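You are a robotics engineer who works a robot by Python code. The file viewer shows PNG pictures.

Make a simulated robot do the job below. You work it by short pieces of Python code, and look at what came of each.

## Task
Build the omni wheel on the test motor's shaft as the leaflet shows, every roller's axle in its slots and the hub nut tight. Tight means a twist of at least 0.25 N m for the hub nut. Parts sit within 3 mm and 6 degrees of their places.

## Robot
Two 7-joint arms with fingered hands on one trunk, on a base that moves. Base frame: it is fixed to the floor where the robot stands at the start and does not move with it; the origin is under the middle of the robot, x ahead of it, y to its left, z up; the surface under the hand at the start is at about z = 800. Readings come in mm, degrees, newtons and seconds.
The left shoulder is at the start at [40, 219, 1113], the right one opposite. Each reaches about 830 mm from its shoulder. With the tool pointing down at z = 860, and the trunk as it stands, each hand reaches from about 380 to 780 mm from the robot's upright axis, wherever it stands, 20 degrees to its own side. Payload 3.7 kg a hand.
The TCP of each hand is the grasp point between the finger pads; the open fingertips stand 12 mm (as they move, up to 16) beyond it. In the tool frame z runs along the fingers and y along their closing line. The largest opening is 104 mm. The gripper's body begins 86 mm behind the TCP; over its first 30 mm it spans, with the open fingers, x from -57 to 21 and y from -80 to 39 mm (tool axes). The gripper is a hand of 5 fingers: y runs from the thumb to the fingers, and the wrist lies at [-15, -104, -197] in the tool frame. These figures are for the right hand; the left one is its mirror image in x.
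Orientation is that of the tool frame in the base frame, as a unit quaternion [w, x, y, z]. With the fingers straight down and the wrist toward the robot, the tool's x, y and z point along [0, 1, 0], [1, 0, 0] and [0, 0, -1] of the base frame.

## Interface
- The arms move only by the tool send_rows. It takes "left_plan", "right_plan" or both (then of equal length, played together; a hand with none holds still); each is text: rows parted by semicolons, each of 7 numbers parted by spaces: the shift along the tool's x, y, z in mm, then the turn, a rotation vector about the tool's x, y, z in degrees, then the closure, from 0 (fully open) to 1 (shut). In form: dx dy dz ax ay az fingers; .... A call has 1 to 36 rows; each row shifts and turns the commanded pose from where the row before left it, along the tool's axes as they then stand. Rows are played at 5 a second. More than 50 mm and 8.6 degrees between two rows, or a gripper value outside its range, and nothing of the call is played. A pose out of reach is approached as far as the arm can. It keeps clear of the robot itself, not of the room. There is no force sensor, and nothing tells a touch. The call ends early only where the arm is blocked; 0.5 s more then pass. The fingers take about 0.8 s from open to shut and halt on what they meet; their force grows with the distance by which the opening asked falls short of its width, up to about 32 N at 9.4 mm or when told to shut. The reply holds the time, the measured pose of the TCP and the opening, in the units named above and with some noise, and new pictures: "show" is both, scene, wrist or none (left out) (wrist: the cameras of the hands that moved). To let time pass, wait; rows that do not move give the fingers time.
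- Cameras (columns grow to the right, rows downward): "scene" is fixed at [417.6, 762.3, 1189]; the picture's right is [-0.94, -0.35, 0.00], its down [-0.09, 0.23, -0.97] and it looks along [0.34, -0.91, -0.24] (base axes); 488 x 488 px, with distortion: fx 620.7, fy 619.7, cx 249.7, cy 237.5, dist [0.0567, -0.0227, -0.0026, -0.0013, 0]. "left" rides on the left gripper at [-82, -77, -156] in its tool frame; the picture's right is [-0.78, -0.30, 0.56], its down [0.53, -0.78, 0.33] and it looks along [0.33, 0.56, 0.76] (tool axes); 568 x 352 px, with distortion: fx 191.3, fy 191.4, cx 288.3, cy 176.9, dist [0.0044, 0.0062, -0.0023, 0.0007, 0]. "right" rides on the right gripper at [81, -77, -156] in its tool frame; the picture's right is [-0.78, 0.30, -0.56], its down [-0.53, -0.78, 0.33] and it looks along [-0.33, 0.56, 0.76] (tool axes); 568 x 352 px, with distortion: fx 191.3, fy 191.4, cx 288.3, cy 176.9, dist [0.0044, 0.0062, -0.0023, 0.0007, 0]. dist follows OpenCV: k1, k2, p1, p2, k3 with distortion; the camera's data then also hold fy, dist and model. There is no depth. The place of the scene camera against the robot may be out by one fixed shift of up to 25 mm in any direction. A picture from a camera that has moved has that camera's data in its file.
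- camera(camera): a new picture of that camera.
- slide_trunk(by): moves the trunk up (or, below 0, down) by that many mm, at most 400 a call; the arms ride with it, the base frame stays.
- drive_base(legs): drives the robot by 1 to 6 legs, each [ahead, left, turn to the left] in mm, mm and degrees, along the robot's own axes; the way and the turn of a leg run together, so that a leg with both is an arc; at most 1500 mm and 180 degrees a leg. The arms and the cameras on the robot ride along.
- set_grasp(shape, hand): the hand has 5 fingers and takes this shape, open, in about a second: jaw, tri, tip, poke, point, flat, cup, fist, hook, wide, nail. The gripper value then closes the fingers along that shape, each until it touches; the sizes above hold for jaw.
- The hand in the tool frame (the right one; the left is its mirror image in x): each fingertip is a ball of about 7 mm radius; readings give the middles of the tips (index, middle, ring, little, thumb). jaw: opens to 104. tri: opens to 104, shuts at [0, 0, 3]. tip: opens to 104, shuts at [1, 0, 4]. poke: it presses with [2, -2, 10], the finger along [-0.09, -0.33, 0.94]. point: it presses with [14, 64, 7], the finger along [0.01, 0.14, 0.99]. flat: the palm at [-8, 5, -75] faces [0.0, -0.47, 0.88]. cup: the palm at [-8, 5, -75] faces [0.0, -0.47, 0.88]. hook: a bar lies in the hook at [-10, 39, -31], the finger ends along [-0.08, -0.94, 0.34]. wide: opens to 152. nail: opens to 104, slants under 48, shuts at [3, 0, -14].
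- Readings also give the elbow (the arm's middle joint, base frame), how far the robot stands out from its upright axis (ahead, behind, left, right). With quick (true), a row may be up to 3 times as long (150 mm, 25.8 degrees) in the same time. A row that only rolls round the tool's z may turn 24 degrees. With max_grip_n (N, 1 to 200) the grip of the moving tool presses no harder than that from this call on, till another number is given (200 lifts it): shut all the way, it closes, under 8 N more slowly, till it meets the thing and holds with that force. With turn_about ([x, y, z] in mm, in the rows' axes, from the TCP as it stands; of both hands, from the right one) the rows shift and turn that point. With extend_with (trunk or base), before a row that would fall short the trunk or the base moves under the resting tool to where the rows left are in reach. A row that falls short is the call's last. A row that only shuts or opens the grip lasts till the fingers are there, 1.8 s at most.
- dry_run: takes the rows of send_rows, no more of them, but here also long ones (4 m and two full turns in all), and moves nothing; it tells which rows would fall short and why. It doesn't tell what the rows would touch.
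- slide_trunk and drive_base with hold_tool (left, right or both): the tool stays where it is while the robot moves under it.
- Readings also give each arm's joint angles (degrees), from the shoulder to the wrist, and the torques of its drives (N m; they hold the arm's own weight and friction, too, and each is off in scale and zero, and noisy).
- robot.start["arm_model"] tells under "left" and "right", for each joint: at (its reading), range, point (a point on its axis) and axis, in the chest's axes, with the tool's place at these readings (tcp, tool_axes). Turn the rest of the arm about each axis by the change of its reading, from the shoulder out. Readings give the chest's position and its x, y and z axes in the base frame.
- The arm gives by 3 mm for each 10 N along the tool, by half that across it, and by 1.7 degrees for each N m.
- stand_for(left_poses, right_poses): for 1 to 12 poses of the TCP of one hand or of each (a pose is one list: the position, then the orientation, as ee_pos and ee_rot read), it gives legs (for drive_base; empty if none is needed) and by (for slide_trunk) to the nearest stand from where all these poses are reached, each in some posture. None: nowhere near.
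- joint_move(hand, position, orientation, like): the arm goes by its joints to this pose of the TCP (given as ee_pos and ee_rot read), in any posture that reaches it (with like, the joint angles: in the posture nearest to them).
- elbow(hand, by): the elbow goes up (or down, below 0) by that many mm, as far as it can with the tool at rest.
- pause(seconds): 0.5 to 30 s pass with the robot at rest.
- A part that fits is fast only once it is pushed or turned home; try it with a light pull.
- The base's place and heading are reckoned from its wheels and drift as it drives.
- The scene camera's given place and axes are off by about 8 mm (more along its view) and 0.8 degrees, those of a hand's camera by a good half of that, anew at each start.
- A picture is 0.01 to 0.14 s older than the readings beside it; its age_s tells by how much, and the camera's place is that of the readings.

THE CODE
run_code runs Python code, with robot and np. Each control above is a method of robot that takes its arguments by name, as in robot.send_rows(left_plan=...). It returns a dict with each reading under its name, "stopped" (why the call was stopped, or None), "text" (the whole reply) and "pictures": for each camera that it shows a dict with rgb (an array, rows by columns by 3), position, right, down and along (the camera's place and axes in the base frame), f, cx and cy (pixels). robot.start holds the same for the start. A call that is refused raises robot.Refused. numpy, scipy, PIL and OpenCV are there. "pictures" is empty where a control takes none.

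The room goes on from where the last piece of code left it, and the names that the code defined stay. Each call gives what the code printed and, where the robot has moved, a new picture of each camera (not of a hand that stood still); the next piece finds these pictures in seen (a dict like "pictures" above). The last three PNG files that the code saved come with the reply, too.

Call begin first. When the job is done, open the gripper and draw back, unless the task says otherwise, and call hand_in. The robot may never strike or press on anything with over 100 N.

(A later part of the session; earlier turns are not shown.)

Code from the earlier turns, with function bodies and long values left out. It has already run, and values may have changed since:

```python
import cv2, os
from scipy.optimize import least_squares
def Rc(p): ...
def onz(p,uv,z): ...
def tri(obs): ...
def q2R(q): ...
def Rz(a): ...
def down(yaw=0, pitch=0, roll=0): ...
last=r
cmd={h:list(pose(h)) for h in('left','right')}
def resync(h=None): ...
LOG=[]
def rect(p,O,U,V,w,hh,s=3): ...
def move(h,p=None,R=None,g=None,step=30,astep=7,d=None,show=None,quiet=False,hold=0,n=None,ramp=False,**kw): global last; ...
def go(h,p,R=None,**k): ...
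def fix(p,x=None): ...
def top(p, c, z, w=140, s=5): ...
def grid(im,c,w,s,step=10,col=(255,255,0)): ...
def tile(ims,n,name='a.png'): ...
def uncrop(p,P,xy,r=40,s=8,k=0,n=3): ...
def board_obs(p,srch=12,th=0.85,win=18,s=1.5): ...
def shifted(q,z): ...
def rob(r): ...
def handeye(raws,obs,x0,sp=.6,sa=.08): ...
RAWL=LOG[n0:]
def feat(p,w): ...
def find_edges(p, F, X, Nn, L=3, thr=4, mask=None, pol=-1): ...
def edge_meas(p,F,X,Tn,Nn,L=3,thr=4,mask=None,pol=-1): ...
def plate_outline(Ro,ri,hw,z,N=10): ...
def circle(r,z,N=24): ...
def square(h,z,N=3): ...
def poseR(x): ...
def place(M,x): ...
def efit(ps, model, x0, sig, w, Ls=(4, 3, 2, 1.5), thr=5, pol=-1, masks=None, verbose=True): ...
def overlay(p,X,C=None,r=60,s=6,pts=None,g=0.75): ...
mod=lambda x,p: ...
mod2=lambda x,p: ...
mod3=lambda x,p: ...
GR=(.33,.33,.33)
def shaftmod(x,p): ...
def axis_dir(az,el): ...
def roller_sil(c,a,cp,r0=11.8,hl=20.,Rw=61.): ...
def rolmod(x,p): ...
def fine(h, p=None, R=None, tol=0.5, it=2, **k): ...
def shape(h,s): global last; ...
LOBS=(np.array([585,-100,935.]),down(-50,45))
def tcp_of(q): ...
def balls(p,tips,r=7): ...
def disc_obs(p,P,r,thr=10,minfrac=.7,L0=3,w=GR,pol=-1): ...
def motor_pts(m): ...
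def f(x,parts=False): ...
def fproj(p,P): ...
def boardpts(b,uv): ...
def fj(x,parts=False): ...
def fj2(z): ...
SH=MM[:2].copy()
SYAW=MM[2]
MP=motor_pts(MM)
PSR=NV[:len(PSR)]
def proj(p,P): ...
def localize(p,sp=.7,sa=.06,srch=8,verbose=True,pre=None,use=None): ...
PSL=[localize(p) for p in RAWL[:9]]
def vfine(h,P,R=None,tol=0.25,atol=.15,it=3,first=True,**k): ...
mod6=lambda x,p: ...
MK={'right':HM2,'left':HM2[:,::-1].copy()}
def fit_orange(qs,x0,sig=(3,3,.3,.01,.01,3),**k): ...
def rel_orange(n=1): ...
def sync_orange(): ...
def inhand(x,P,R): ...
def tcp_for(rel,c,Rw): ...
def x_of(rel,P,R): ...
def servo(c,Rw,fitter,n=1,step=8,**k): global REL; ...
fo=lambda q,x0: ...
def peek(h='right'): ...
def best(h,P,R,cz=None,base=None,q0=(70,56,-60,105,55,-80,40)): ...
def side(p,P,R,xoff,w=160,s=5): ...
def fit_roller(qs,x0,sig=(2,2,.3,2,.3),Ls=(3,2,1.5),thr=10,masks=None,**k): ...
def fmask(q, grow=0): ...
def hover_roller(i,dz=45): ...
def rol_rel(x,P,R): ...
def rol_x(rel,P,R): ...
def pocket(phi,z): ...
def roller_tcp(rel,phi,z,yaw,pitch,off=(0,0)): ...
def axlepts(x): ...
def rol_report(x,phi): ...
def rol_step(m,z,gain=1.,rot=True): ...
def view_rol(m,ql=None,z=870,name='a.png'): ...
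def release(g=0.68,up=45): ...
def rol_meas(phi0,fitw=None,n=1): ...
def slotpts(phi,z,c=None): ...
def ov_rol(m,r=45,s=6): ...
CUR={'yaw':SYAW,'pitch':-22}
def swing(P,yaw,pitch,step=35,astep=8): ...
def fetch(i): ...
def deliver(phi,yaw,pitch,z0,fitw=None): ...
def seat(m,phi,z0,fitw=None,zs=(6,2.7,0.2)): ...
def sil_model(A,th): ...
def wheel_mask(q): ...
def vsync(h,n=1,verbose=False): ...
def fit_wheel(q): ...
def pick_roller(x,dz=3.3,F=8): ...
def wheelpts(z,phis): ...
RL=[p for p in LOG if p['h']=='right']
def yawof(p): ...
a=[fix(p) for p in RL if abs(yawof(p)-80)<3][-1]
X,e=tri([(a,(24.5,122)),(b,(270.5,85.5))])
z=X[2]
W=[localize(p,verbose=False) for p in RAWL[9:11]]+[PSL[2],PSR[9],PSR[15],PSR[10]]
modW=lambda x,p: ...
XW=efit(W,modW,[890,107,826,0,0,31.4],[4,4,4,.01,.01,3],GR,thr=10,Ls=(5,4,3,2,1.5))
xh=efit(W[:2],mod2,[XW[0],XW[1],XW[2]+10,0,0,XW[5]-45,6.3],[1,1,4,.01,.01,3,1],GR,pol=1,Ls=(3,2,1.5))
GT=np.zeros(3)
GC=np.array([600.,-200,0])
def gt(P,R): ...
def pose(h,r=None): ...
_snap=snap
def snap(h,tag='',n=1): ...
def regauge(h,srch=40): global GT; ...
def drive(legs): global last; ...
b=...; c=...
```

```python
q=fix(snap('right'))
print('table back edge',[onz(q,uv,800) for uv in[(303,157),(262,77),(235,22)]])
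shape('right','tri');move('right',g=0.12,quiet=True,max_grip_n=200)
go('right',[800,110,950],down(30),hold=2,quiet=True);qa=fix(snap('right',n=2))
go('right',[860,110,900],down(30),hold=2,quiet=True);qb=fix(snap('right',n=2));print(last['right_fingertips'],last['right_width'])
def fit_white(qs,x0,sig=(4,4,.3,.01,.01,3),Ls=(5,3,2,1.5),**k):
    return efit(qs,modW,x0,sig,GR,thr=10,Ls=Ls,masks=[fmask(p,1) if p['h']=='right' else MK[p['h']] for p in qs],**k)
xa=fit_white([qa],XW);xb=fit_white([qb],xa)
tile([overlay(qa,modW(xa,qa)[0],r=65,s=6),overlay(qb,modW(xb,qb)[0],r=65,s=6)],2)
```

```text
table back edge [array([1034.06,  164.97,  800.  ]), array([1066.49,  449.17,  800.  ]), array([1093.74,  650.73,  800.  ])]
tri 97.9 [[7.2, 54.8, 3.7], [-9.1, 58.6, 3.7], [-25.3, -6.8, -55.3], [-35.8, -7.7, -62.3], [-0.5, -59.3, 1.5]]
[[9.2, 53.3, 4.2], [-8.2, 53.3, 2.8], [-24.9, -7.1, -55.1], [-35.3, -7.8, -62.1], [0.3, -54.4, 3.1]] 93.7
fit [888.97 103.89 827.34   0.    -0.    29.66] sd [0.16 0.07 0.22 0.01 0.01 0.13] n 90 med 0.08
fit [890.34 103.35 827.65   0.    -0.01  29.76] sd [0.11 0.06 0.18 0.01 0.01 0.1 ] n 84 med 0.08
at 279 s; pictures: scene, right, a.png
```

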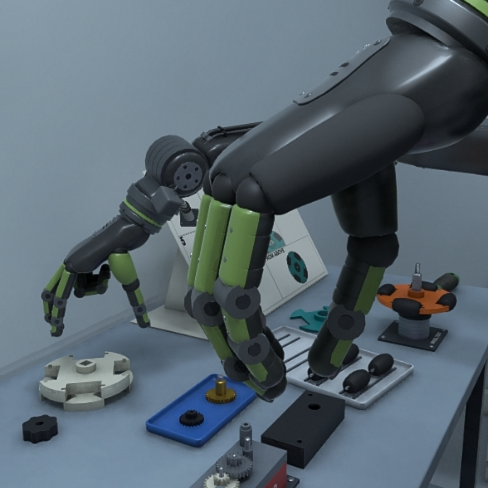

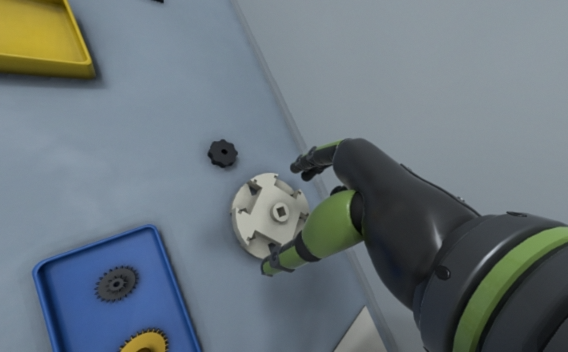

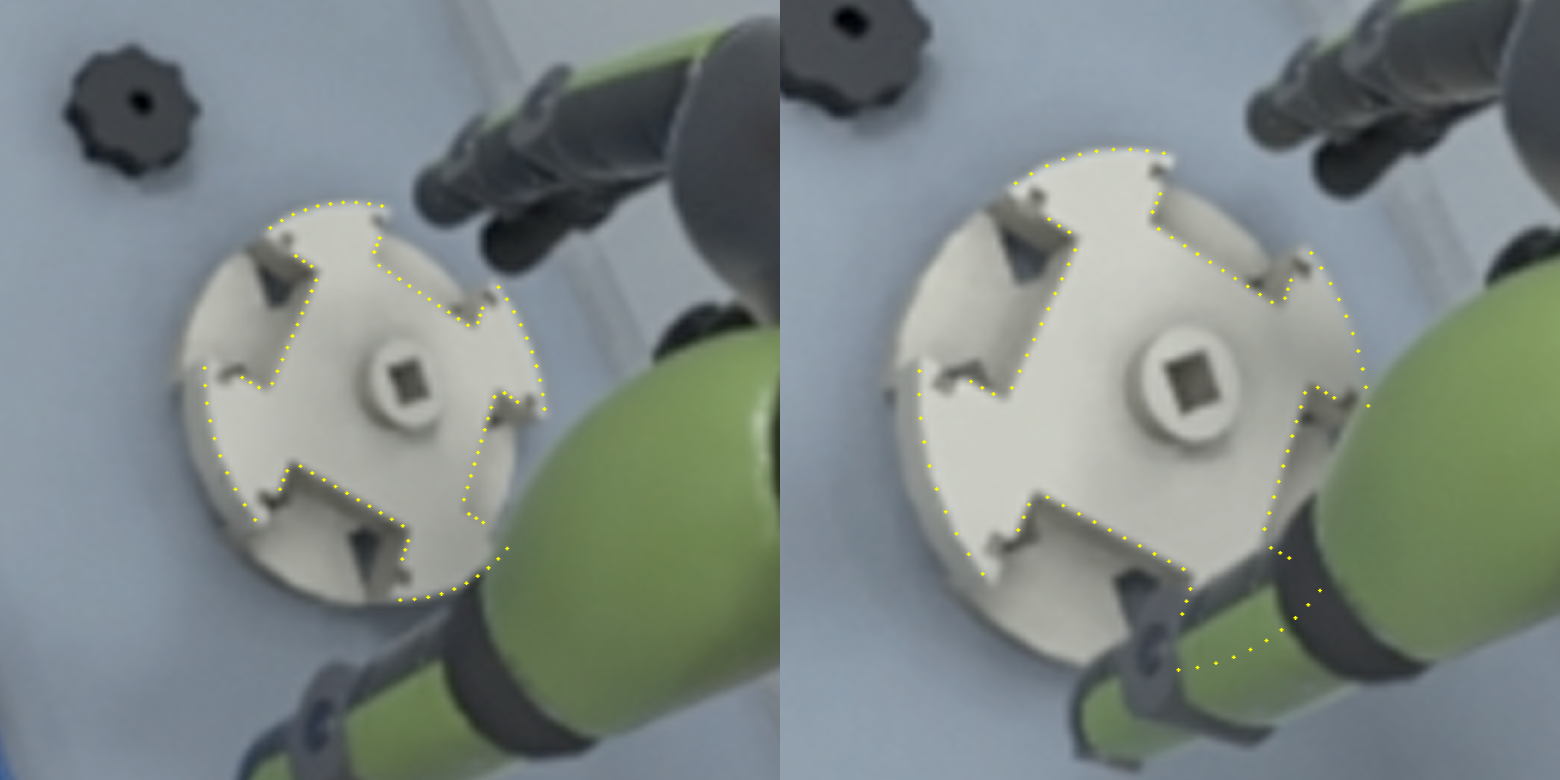

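```python
def arcs(r,z,span=16,N=7):
    a=np.radians(np.concatenate([np.linspace(-span,span,N)+90*k for k in range(4)]));n=np.c_[np.cos(a),np.sin(a),0*a];return [n*r+[0,0,z],np.c_[-n[:,1],n[:,0],0*a],n]
xl=efit(W[:3],lambda x,p:place(arcs(60.5,0),x),np.r_[XW[:2],812,XW[3:]],[.1,.1,4,.01,.01,.1],GR,thr=10,Ls=(3,2,1.5))
XWc=(xa+xb)/2;XWc[2]=827.5
move('right',g=0.17,quiet=True)
go('right',[*XWc[:2],865],down(XWc[5]),hold=2,step=15,quiet=True)
def white_sync(n=1,zs=.6):
    q=fix(snap('right',n=n));x=fit_white([q],XWc,(3,3,zs,.05,.05,2),Ls=(4,2,1.5),verbose=False);P,R=tcp_of(q)
    d=P-x[:3];Rw=Rz(XWc[5]-x[5]);cmd['right']=[XWc[:3]+Rw@d,Rw@R]
    print('tcp rel',Rz(-x[5])@d,'yaw',np.degrees(np.arctan2(R[1,1],R[0,1]))-x[5],'n',efit.ms[0][2].sum(),'dz',x[2]-XWc[2],last['right_joint torques'][:4]);return q,x
q,x=white_sync()
move('right',XWc[:3]+[0,0,18],down(XWc[5]),step=10,hold=2,quiet=True);q,x=white_sync();print(last['right_fingertips'])
tile([overlay(q,modW(x,q)[0],r=70,s=6)],1)
```

```text
fit [889.45 105.99 811.53   0.    -0.    30.05] sd [0.09 0.07 0.14 0.01 0.01 0.1 ] n 82 med 0.16
tcp rel [-0.5   0.66 36.32] yaw 0.19897763454017792 n 77 dz -0.7627611350200141 [19.18, 1.2, 5.13, 0.16]
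tcp rel [ 0.92 -0.57 18.5 ] yaw -0.32152739322176416 n 62 dz -0.2165143363280322 [18.25, 0.29, 5.47, -0.93]
[[9.4, 49.2, 4.0], [-9.2, 49.5, 4.4], [-24.9, -7.1, -55.1], [-36.8, -7.7, -61.9], [-0.5, -50.7, 3.6]]
at 283 s; pictures: scene, right, a.png
```

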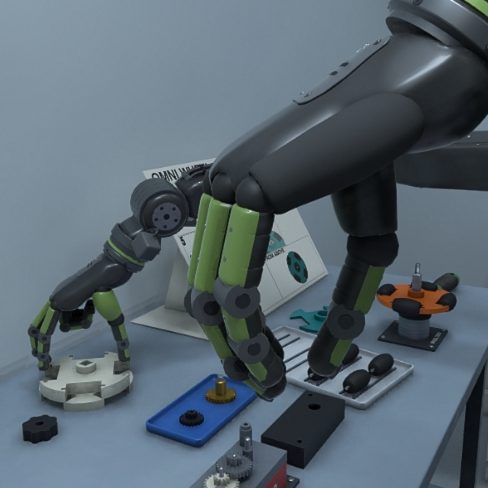

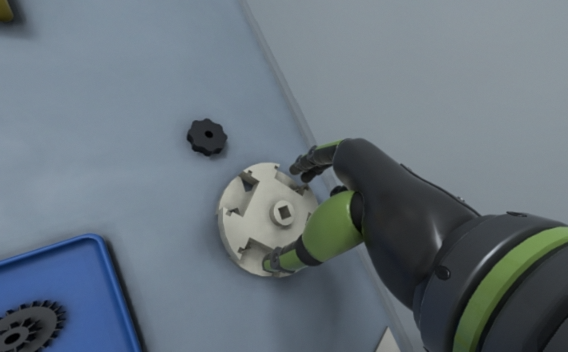

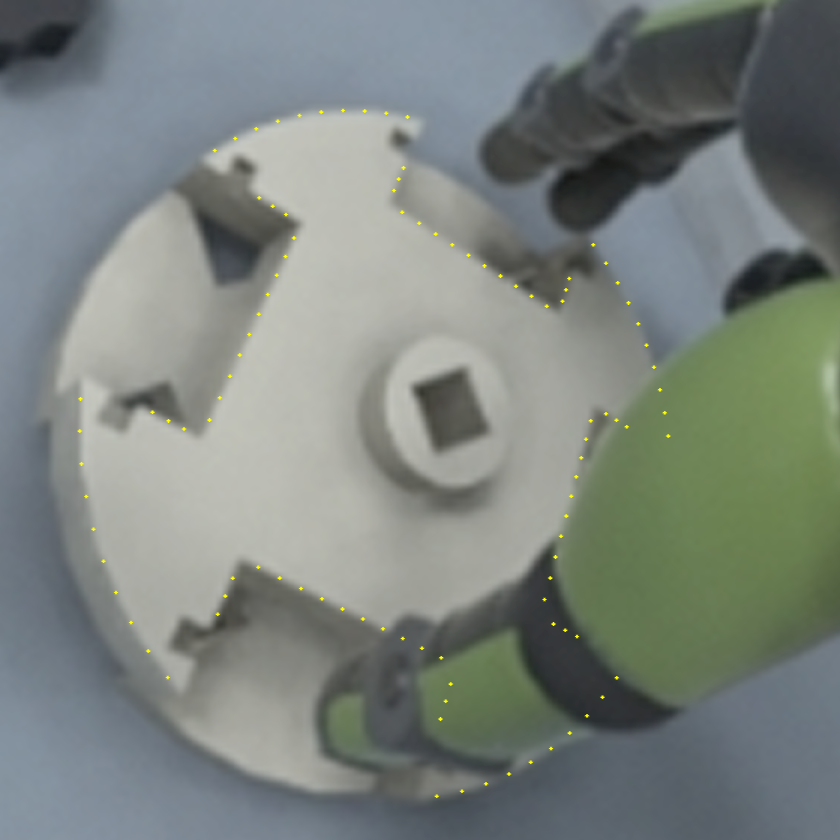

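```python
move('right',XWc[:3]+[0,0,-2.7],down(XWc[5]),step=7,hold=2,quiet=True);q,x=white_sync()
move('right',g=0.28,hold=1,quiet=True)
move('right',g=0.5,hold=4,max_grip_n=20);print(last['right_fingertips'])
move('right',d=[0,0,20],step=5,hold=2)
def meas_white(q,x0,sig=(3,3,2,3,3,3),Ls=(4,2,1.5),verbose=True): return fit_white([q],x0,sig,Ls=Ls,verbose=verbose)
q=fix(snap('right',n=2));P,R=tcp_of(q);x=meas_white(q,XWc+[0,0,20,0,0,0]);cmd['right']=[P,R];REL=inhand(x,P,R);print(REL[0],last['right_fingertips'])
tile([overlay(q,modW(x,q)[0],r=75,s=6)],1)
```

```text
tcp rel [ 0.04  0.52 -2.79] yaw 0.258693335955968 n 50 dz -0.09094468086254892 [18.29, 0.45, 5.25, -0.7]
right pos [890.4 103.8 824.3] err [ 0.97 -0.3  -0.41] [-0.22  0.15 -0.13] w 61.9 q [86.3, 35.7, -101.2, 56.2, 85.5, -41.0, 15.3] t 287.5  
[[8.7, 40.6, 3.3], [-7.8, 40.0, 4.2], [-24.2, -5.8, -64.2], [-36.7, -6.1, -68.6], [-0.2, -39.9, 3.8]]
right pos [890.  103.7 844.8] err [ 0.57 -0.4   0.09] [-0.22  0.15 -0.13] w 61.5 q [88.2, 36.4, -100.5, 57.6, 85.3, -43.2, 15.7] t 288.9  
fit [890.31 104.06 845.62   0.16  -0.04  29.69] sd [0.24 0.06 0.4  0.3  0.29 0.13] n 44 med 0.09
[-0.56  0.29 -2.62] [[8.7, 40.6, 3.3], [-7.8, 40.0, 4.2], [-25.3, -6.2, -65.5], [-35.7, -6.2, -71.0], [-0.2, -39.9, 3.8]]
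at 289 s; pictures: scene, right, a.png
```

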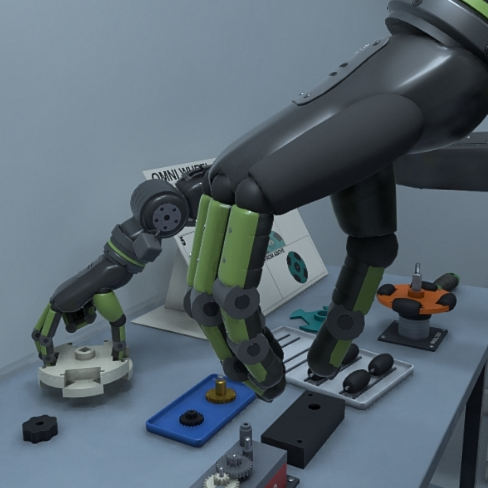

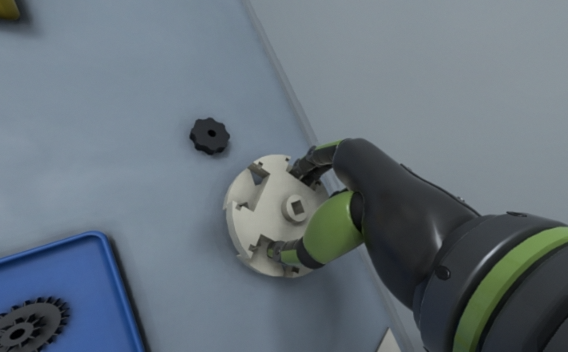

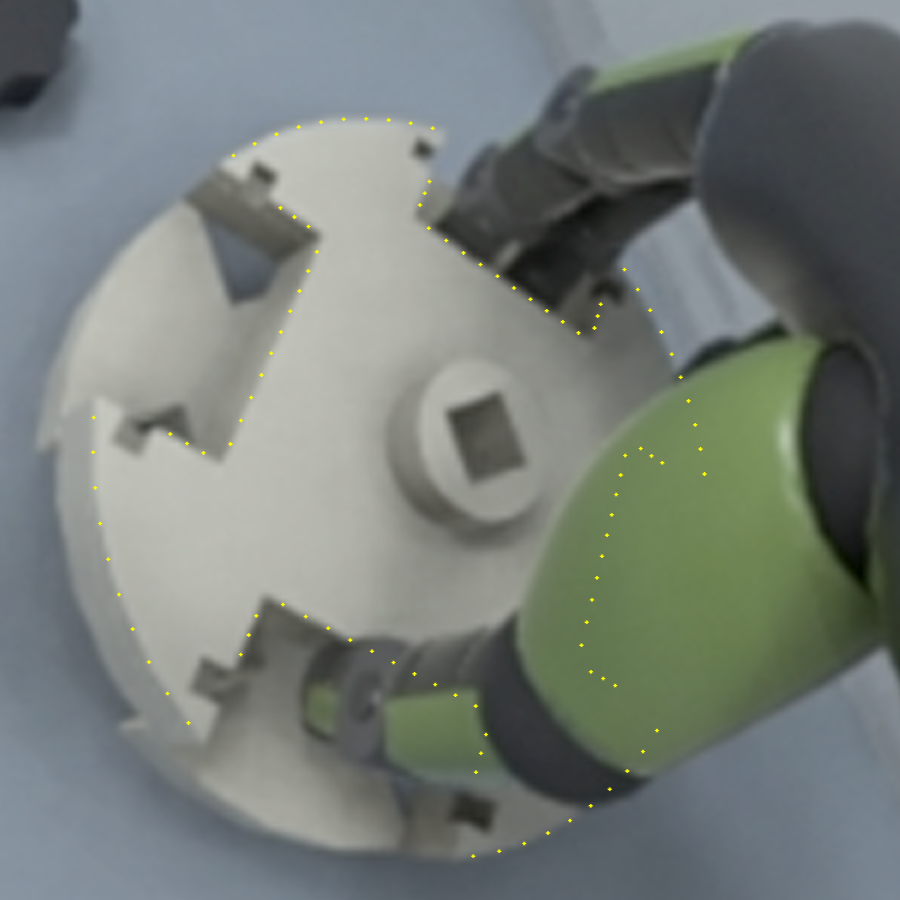

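```python
for i in range(3):
    last=robot.pause(seconds=4)
    q=fix(snap('right',n=2));P,R=tcp_of(q);x=meas_white(q,x_of(REL,P,R),verbose=False);r_=inhand(x,P,R);print(r_[0],x[3:],last['right_width'],[last['right_fingertips'][k] for k in(0,1,4)])
```

```text
[-0.63  0.45 -2.25] [ 0.41 -0.05 29.81] 61.5 [[8.7, 40.6, 3.3], [-7.8, 40.0, 4.2], [-0.2, -39.9, 3.8]]
[-0.79 -0.   -2.38] [ 0.8   0.45 29.14] 60.9 [[9.2, 38.9, 4.6], [-10.1, 38.7, 3.7], [1.3, -40.2, 3.5]]
[-0.97 -0.04 -2.31] [ 0.89  0.55 29.99] 61.3 [[9.2, 38.9, 4.6], [-8.8, 39.0, 4.2], [-0.3, -39.9, 3.6]]
at 301 s; pictures: scene
```

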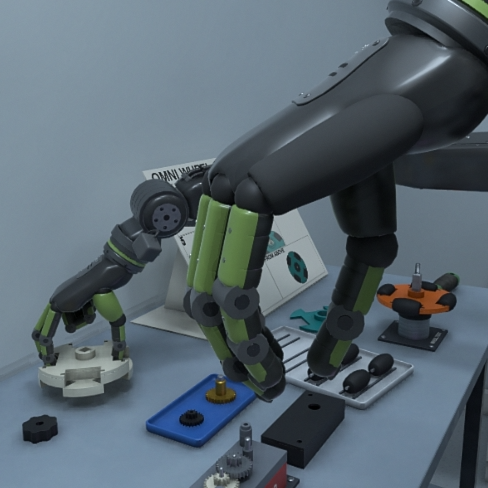

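```python
move('right',d=[-15,0,60],step=15,quiet=True)
go('right',[730,80,985],down(35),step=25,quiet=True)
drive([[0,0,-20],[-150,-130,0]])
regauge('right')
q=vsync('right',2,True);x=meas_white(q,x_of(REL,*cmd['right']));REL=inhand(x,*cmd['right']);print(REL[0],last['right_width'])
tile([overlay(q,modW(x,q)[0],r=75,s=6)],1)
```

```text
None [-3.8, 0.1, -0.2] [599.0, 373.0, 552.0, 553.0]
gauge 71 [-1.37  2.72 -0.09 -0.67] [-1.37  2.72 -0.09] 0.03187051656185247
gauge 71 [-0.06 -0.02  0.01 -0.64] [-1.44  2.7  -0.08] 0.029051737642632247
loc right 71 [0] [-0.05 -1.03 -0.58  0.08 -0.06 -0.08] (np.float64(0.03), np.float64(0.87))
  tcp [ 520.5  -249.37  987.95] d [-0.7  -0.67  0.95] [-0.06  0.09  0.05]
fit [ 520.9  -250.11  990.28    1.01    0.48   14.59] sd [0.25 0.09 0.42 0.25 0.32 0.13] n 45 med 0.11
[-0.83  0.2  -2.32] 59.8
at 307 s; pictures: scene, right, left, a.png
```

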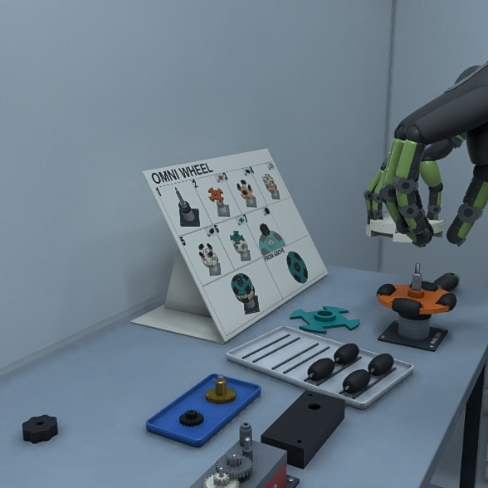

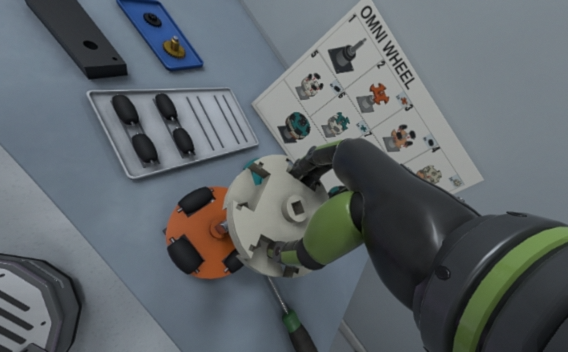

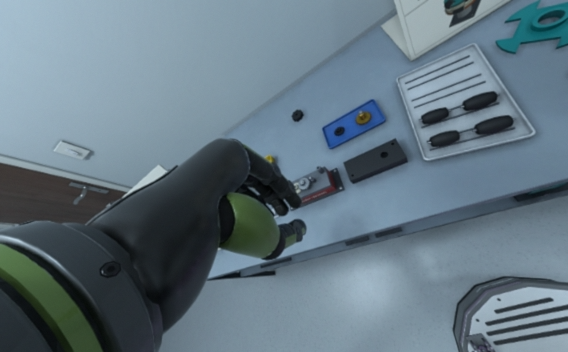

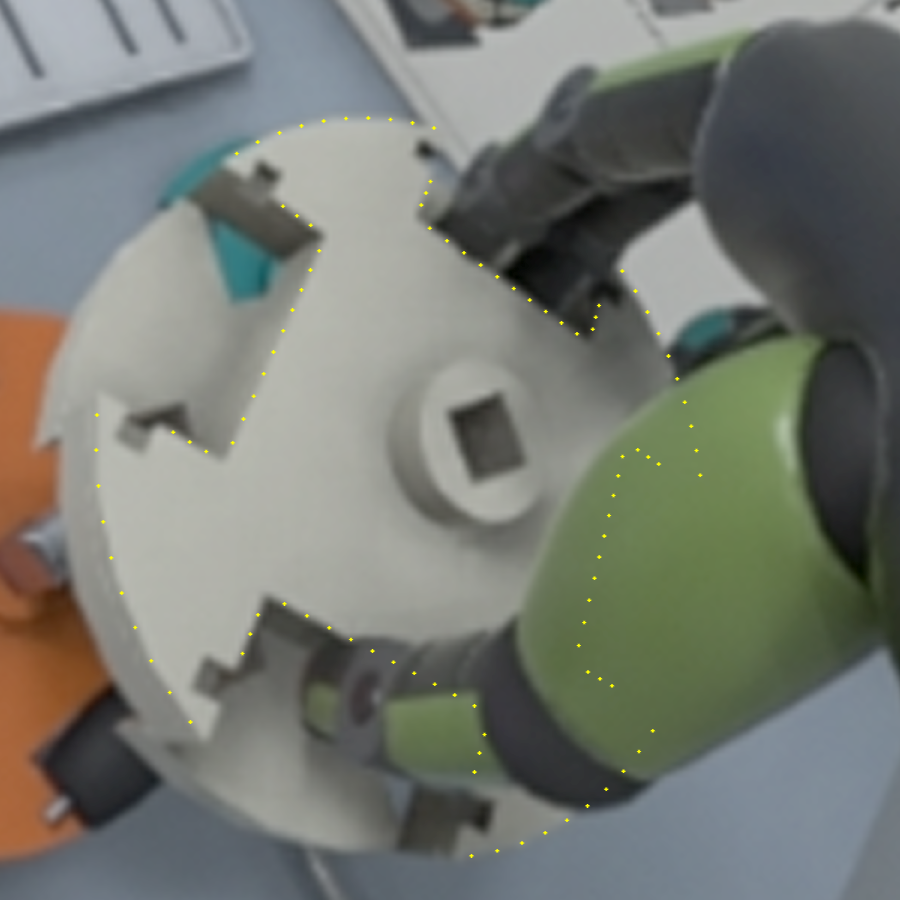

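```python
WY=SYAW+45
SQ=[A@Rz(45).T for A in square(6.1,11.9,3)];SQ[2]=-SQ[2]
PO=plate_outline(60.5,35.5,21.5,0)
WM=[np.vstack([a,b]) for a,b in zip(PO,SQ)]
modW=lambda x,p:place(WM,x)
fw=lambda q,x0: meas_white(q,x0,(1.5,1.5,1,1.5,1.5,2),Ls=(2,1.5),verbose=False)
go('left',[560,40,1030],down(-35,30),quiet=True);go('left',LOBS[0]+[-10,25,0],down(-52,48),quiet=True)
Pt,Rt=tcp_for(REL,[*SH,975],Rz(WY));go('right',Pt,Rt,step=15,astep=4,hold=2,quiet=True);vsync('right')
x,q=servo([*SH,962],Rz(WY),fw,n=2)
ql=localize(snap('left',n=2))
def wlow(x): return place(arcs(60.5,-27.5),x)[0]
def view_white(x,q,ql,name='a.png'):
    tile([overlay(q,modW(x,q)[0],r=80,s=4.5),overlay(ql,np.vstack([place(PO,x)[0],wlow(x),MP[5]]),C=x[:3]-[0,0,25],r=90,s=4)],2,name)
view_white(x,q,ql)
```

```text
at [0.36 0.21] [962.05   0.22  -0.04  35.63] rel [-1.02  0.25 -1.87] w 60.3 tq [14.44, -0.95, 7.56, -1.05] 31
loc left 70 [0, 2] [ 0.89 -0.23  1.06  0.02  0.02  0.03] (np.float64(0.06), np.float64(0.05))
at 314 s; pictures: scene, right, left, a.png
```

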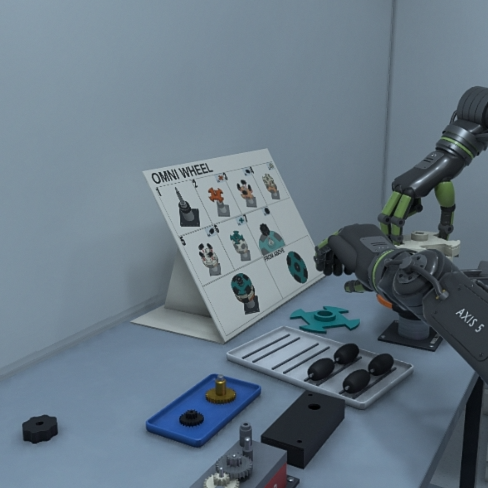

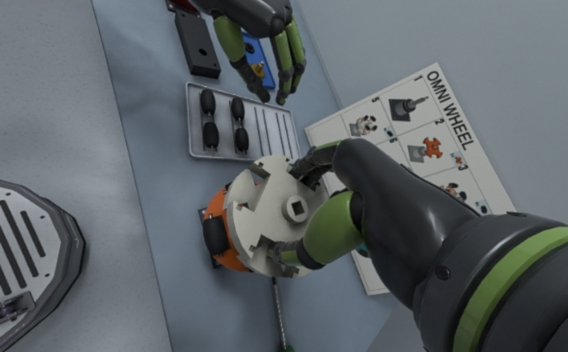

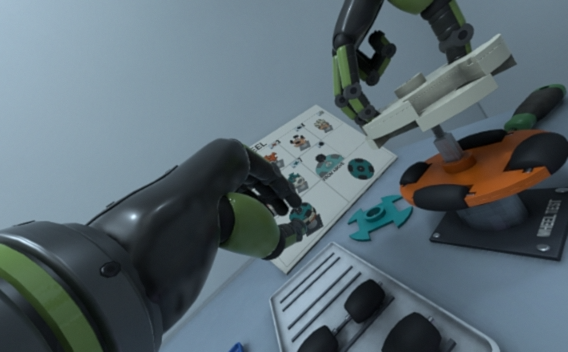

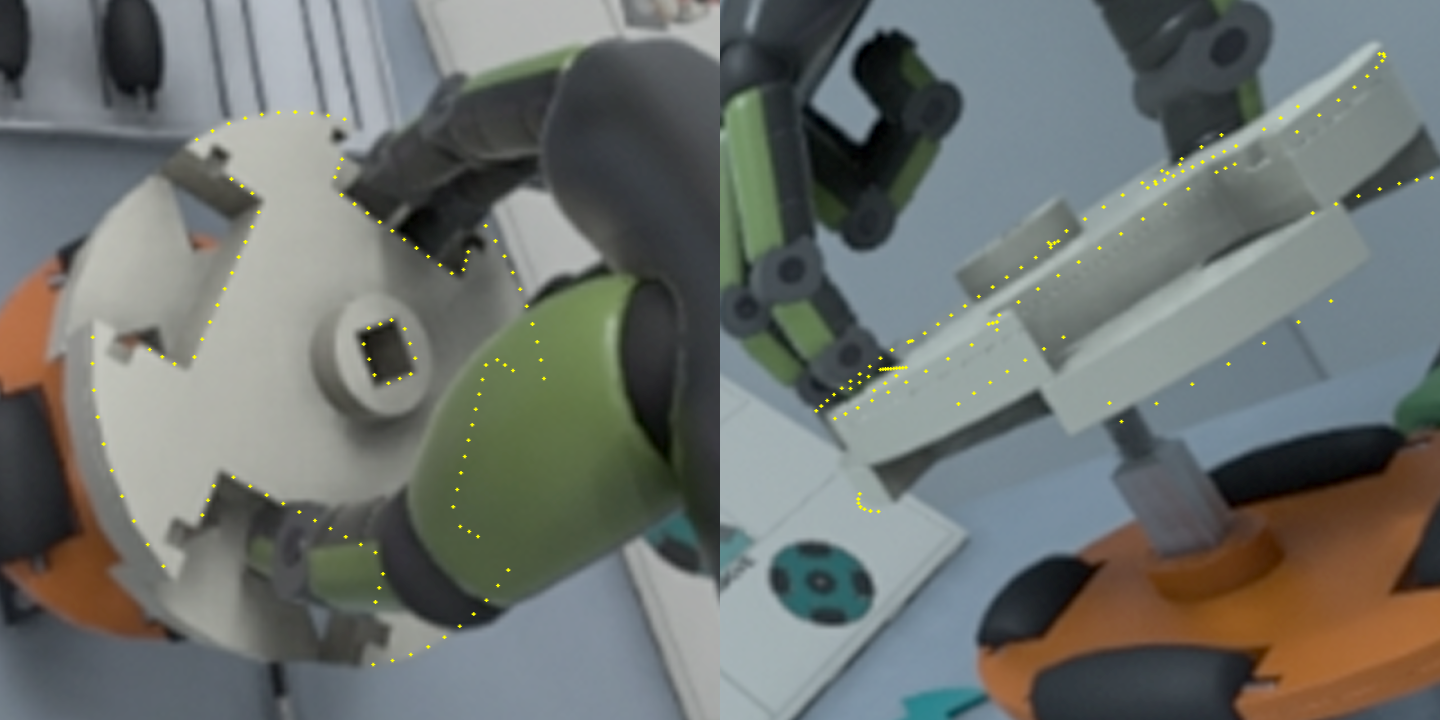

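```python
def cyl(az,r,z): a=np.radians(az);return [r*np.cos(a),r*np.sin(a),z]
C_=x[:3]-[0,0,25]
pp=[((1072,435),cyl(90-24.2,60.5,-27.5)),((1367,258),cyl(90+24.2,60.5,-27.5)),((1043,383),cyl(90-24.2,60.5,-16)),((1338,203),cyl(90+24.2,60.5,-16)),((1015,308),cyl(90-20.8,60.5,0))]
U=np.array([uncrop(ql,C_,a,90,4,1,2) for a,b in pp]);Xm=np.array([b for a,b in pp])
x1=meas_white(q,x,(2,2,2,5,5,3),Ls=(4,3,2,1.5));ms=efit.ms[0]
def f(z):
    r1=((proj(q,modW(z,q)[0])-ms[0])*ms[1]).sum(1)[ms[2]]/.2
    return np.r_[rob(r1),(proj(ql,Xm@poseR(z).T+z[:3])-U).ravel()/.6]
s=least_squares(f,x1+1e-3);x2=s.x;print(x2,s.fun[-10:]*.6)
view_white(x2,q,ql)
```

```text
fit [ 494.71 -222.71  959.53    2.23   -0.78   36.14] sd [0.22 0.07 0.35 0.36 0.25 0.19] n 53 med 0.09
[ 493.27 -222.72  961.97    1.55    0.51   36.02] [-0.45  1.04  2.73  0.95 -0.9   1.8   1.52  0.36  0.21  0.23]
at 314 s; pictures: a.png
```

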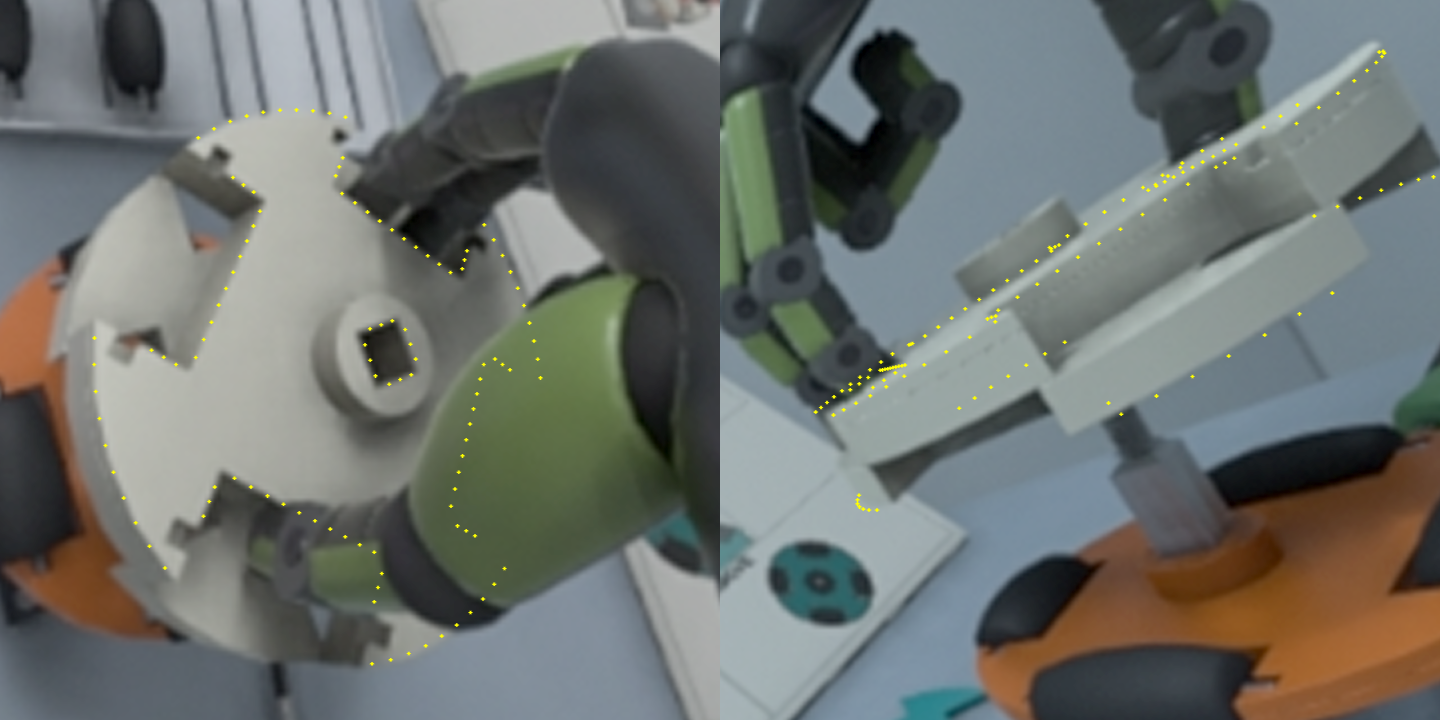

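```python
def f(z):
    r1=((proj(q,modW(z,q)[0])-ms[0])*ms[1]).sum(1)[ms[2]]/.2
    X=Xm.copy();X[:2,2]+=z[6];X[2:4,2]+=z[7]
    return np.r_[rob(r1),(proj(ql,X@poseR(z).T+z[:3])-U).ravel()/.6,z[6:]/.7]
s=least_squares(f,np.r_[x2,0,0]+1e-3);print(s.x,s.fun[-12:-2]*.6);x2=s.x[:6]
REL=inhand(x2,*cmd['right'])
def servo2(c,Rw,gain=.7,step=5,n=1,fitter=None):
    # in-hand pose kept fixed; the fresh fit is only shown
    x0=x_of(REL,*cmd['right']);c=np.array(c,float).copy();ct=c.copy();ct[:2]=x0[:2]+(c[:2]-x0[:2])*gain
    Pt,Rt=tcp_for(REL,ct,Rw);move('right',Pt,Rt,step=step,astep=2,hold=2,quiet=True)
    q=vsync('right',n);x=x_of(REL,*cmd['right']);xf=(fitter or fw)(q,x)
    print('  at',x[:2]-c[:2],x[2:],'fit-d',xf-x,'w',last['right_width'],'tq',last['right_joint torques'][0:3:2],q['nl']);return x,q
x,q=servo2([*SH,955],Rz(WY))
x,q=servo2([*SH,945],Rz(WY))
if np.abs(x[:2]-SH).max()<1.2: x,q=servo2([*SH,936],Rz(WY))
ql=localize(snap('left',n=2));view_white(x,q,ql)
```

```text
[ 493.53 -222.75  961.52    1.44    0.32   36.11    1.38    1.15] [-1.29  0.31  1.58  0.32 -1.54  1.32  0.63  0.01  0.42  1.02]
  at [0.73 0.41] [954.17   0.32  -0.16  35.43] fit-d [ 0.26 -0.11  0.04 -0.59 -0.61 -0.22] w 60.3 tq [13.44, 7.48] 38
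  at [-0.28 -0.6 ] [945.92  -0.15  -0.18  34.92] fit-d [ 0.19 -0.13  0.11 -0.76 -0.51 -0.29] w 60.3 tq [13.45, 7.72] 41
  at [ 0.06 -0.14] [934.87  -0.22   0.26  34.89] fit-d [ 0.13 -0.12 -0.27 -0.5   0.1  -0.31] w 60.3 tq [14.17, 7.81] 46
loc left 70 [0, 2] [ 0.76 -0.26  1.14  0.01  0.01  0.05] (np.float64(0.06), np.float64(0.09))
at 317 s; pictures: scene, right, a.png
```

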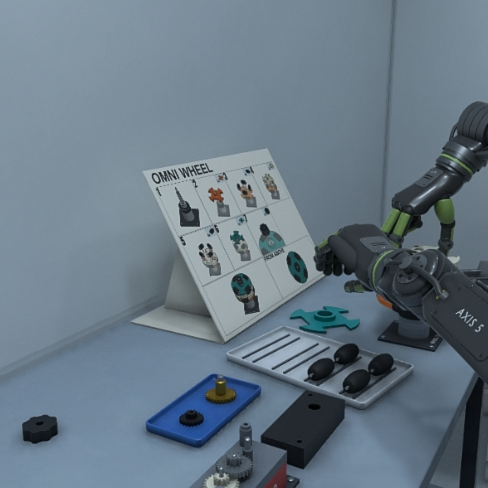

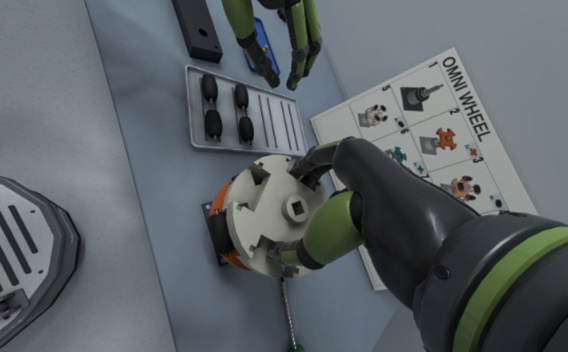

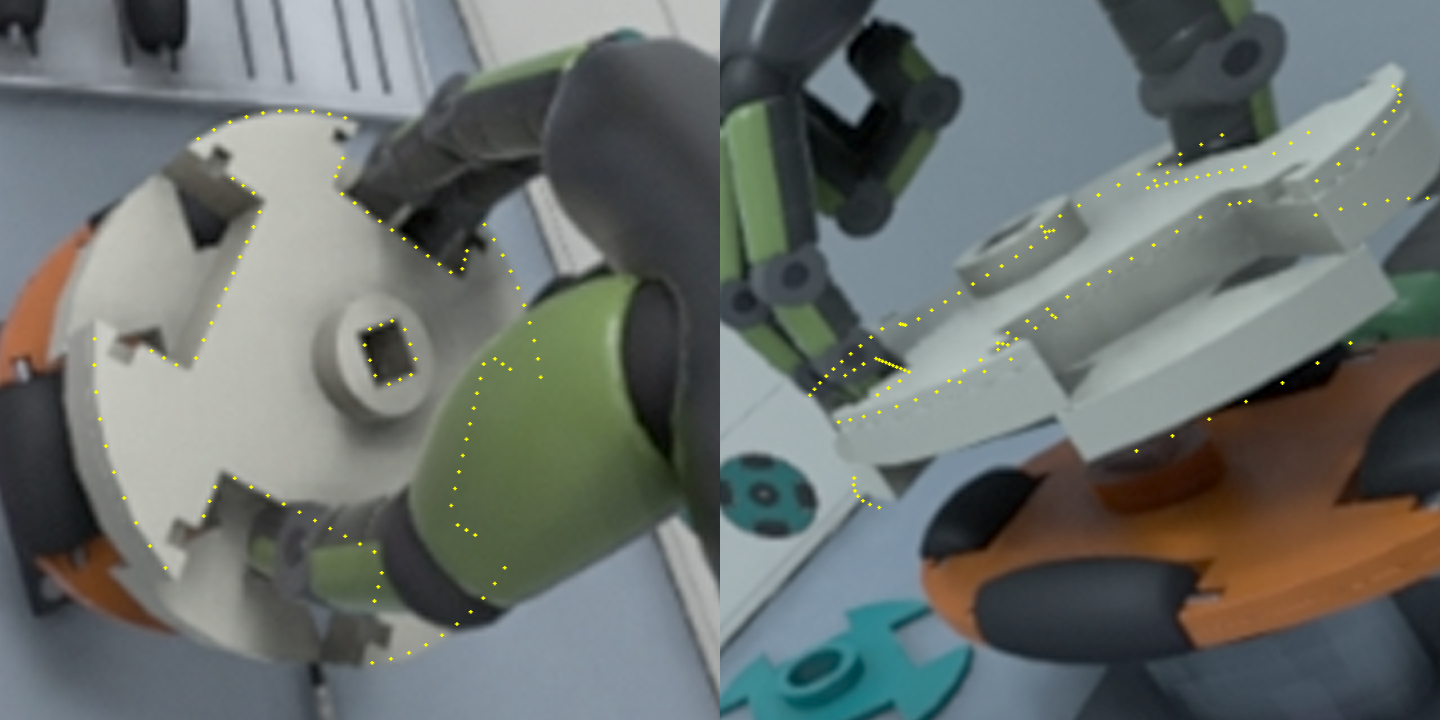

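```python
for z in(929,924,920,916,910,904):
    x,q=servo2([*SH,z],Rz(WY),gain=.5,step=3)
    if x[2]>z+2.2 or last['right_joint torques'][2]<6.0: print('contact?');break
ql=localize(snap('left',n=2));view_white(x,q,ql)
```

```text
at [ 0.35 -0.4 ] [929.67   0.04  -0.15  35.41] fit-d [ 0.07 -0.13 -0.14 -0.6   0.13 -0.38] w 60.3 tq [14.02, 7.75] 46
  at [0.19 0.07] [923.82   0.08   0.05  35.06] fit-d [ 0.01 -0.15  0.44 -1.1  -0.32 -0.43] w 60.3 tq [14.0, 7.96] 47
  at [0.45 0.91] [919.78   0.1   -0.08  35.03] fit-d [-0.04 -0.17  0.62 -1.38 -0.47 -0.48] w 60.3 tq [13.65, 7.17] 49
  at [0.75 0.41] [916.73   0.08  -0.15  35.05] fit-d [ 0.19  0.14  0.36 -1.49 -0.84 -0.64] w 60.0 tq [13.35, 7.05] 49
  at [0.08 0.03] [910.91   0.02   0.4   35.12] fit-d [ 0.36  0.22  0.48 -1.56 -0.63 -0.79] w 59.5 tq [13.37, 6.85] 52
  at [ 0.05 -0.25] [904.68  -0.16  -0.2   35.22] fit-d [ 0.09  0.25  0.69 -0.77  0.02 -0.88] w 60.7 tq [12.98, 6.95] 52
loc left 70 [0, 2] [ 0.44 -0.21  1.12  0.01 -0.01  0.06] (np.float64(0.06), np.float64(0.23))
at 323 s; pictures: scene, right, a.png
```

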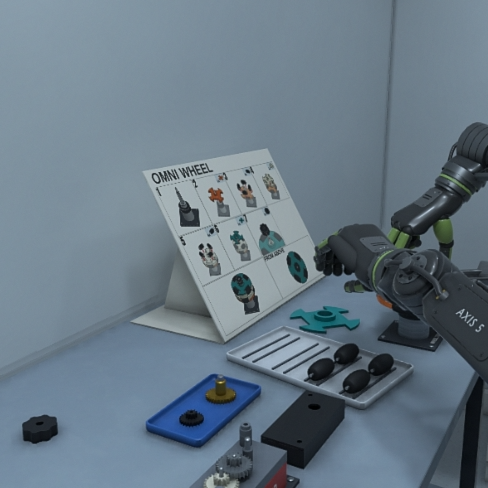

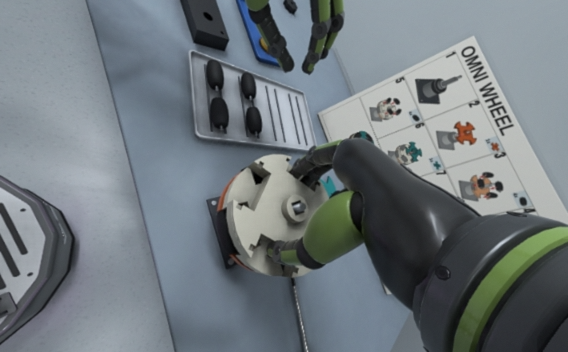

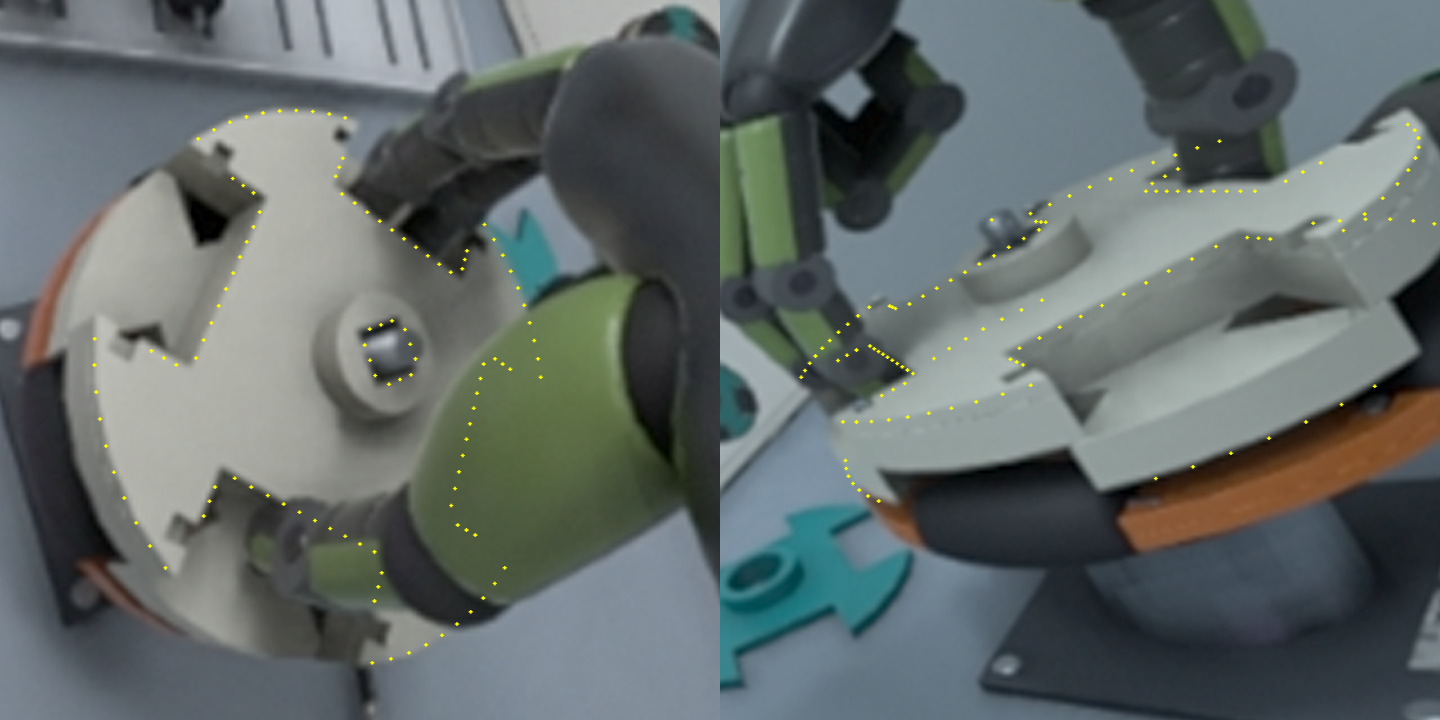

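```python
x,q=servo2([*SH,899],Rz(WY),gain=.5,step=3)
for i in range(4):
    move('right',d=[0,0,-1.7],hold=1,quiet=True);P,q=peek();xf=fw(q,x_of(REL,*tcp_of(q)));print(cmd['right'][0][2],P,xf,last['right_joint torques'])
ql=localize(snap('left',n=2));view_white(xf,q,ql)
```

```text
at [-0.01 -0.09] [898.8    0.16   0.07  35.24] fit-d [ 0.25  0.09  0.51 -1.12 -0.11 -0.68] w 60.8 tq [12.9, 6.74] 57
895.7251221733393 [ 492.24 -222.71  895.7 ] [ 493.47 -223.25  897.65   -0.97    0.04   35.15] [12.89, 0.37, 6.85, 0.22, 0.01, 0.66, 0.24]
894.0251221733392 [ 491.9  -222.44  894.14] [ 493.21 -223.32  896.66   -0.19   -0.24   34.93] [12.58, -0.07, 6.02, -0.15, 0.08, 0.36, 0.13]
892.3251221733392 [ 491.88 -222.47  894.3 ] [ 493.12 -223.52  896.84   -0.18   -0.22   34.98] [11.38, 0.26, 5.13, 0.0, -0.03, 0.11, 0.19]
890.6251221733392 [ 492.16 -222.19  892.8 ] [ 493.56 -223.38  895.59   -0.01   -0.41   35.03] [10.21, -0.23, 4.04, -0.24, 0.12, 0.05, 0.1]
loc left 70 [0] [ 0.96 -0.53  0.49  0.06 -0.03  0.05] (np.float64(0.05), np.float64(0.02))
at 327 s; pictures: scene, right, a.png
```

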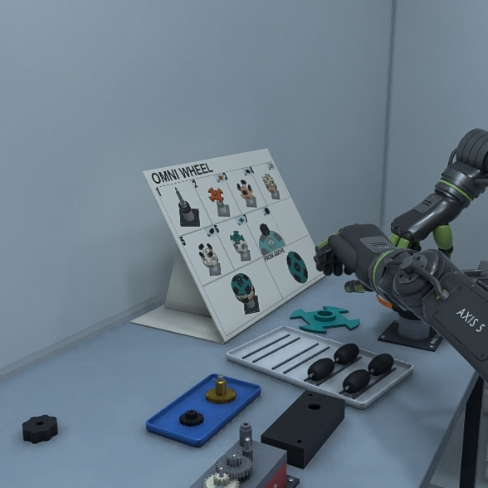

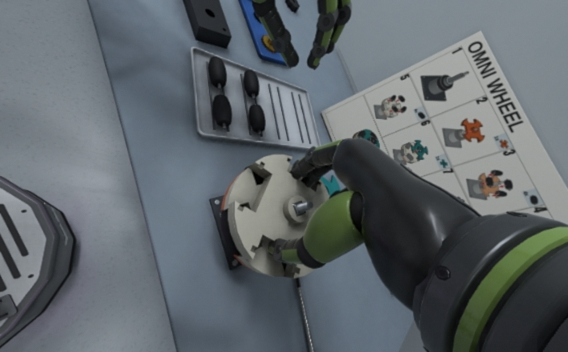

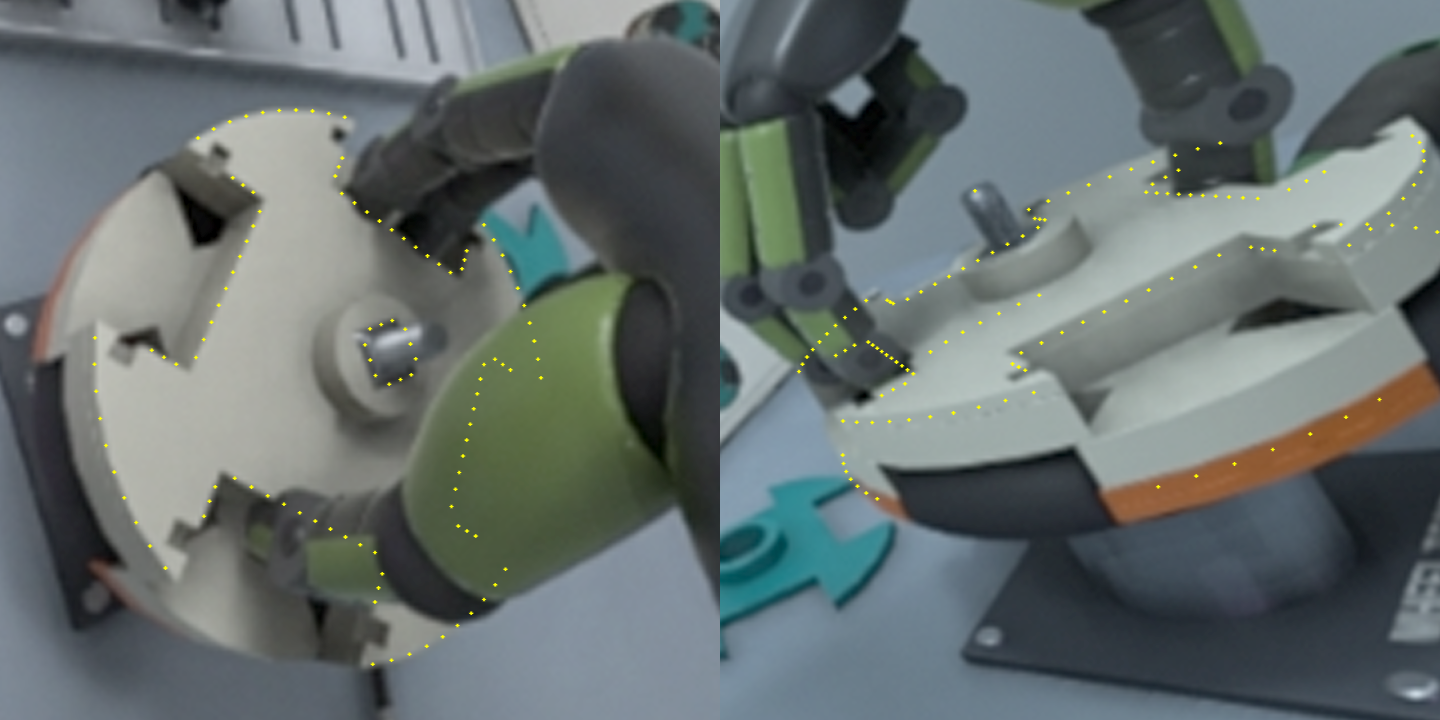

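```python
move('right',d=[0,0,3],hold=1,quiet=True)
move('right',g=0.3,hold=2,quiet=True);move('right',g=0.18,hold=2,quiet=True,max_grip_n=200)
move('right',d=[0,0,25],step=7,quiet=True);move('right',d=[0,0,45],step=15,quiet=True)
go('right',[560,-290,960],down(-10),g=0.64,hold=2,quiet=True);CUR.update(yaw=-10,pitch=0)
q=vsync('right',3,True);ql=localize(snap('left',n=3))
XWs=efit([q,ql],lambda x,p:place(PO,x),[*SH,896.5,0,0,WY],(1,1,2,1,1,2),GR,thr=10,Ls=(3,2,1.5),masks=[MK['right'],MK['left']])
acc=[]
for k in range(4):
    R=Rz(XWs[5]+90*k);O=XWs[:3]+R@[62,30,0]
    im=rect(q,O,-R[:,1],-R[:,0],60,30,12).copy();cv2.line(im,(0,int((62-49.2)*12)),(720,int((62-49.2)*12)),(255,0,0),1);acc.append(im)
tile(acc,2,'b.png');view_white(XWs,q,ql)
```

```text
loc right 83 [] [ 1.28 -1.1   0.6   0.04 -0.05 -0.03] (np.float64(0.03), np.float64(0.03))
  tcp [ 559.07 -289.52  957.66] d [-0.93  0.48 -2.34] [ 0.06 -0.05  0.01]
loc left 70 [0, 2] [ 0.81 -0.25  0.98  0.02  0.    0.05] (np.float64(0.06), np.float64(0.06))
fit [ 492.46 -223.22  898.     -0.17    0.05   35.06] sd [0.03 0.04 0.04 0.05 0.05 0.06] n 189 med 0.18
at 335 s; pictures: scene, right, b.png, a.png
```

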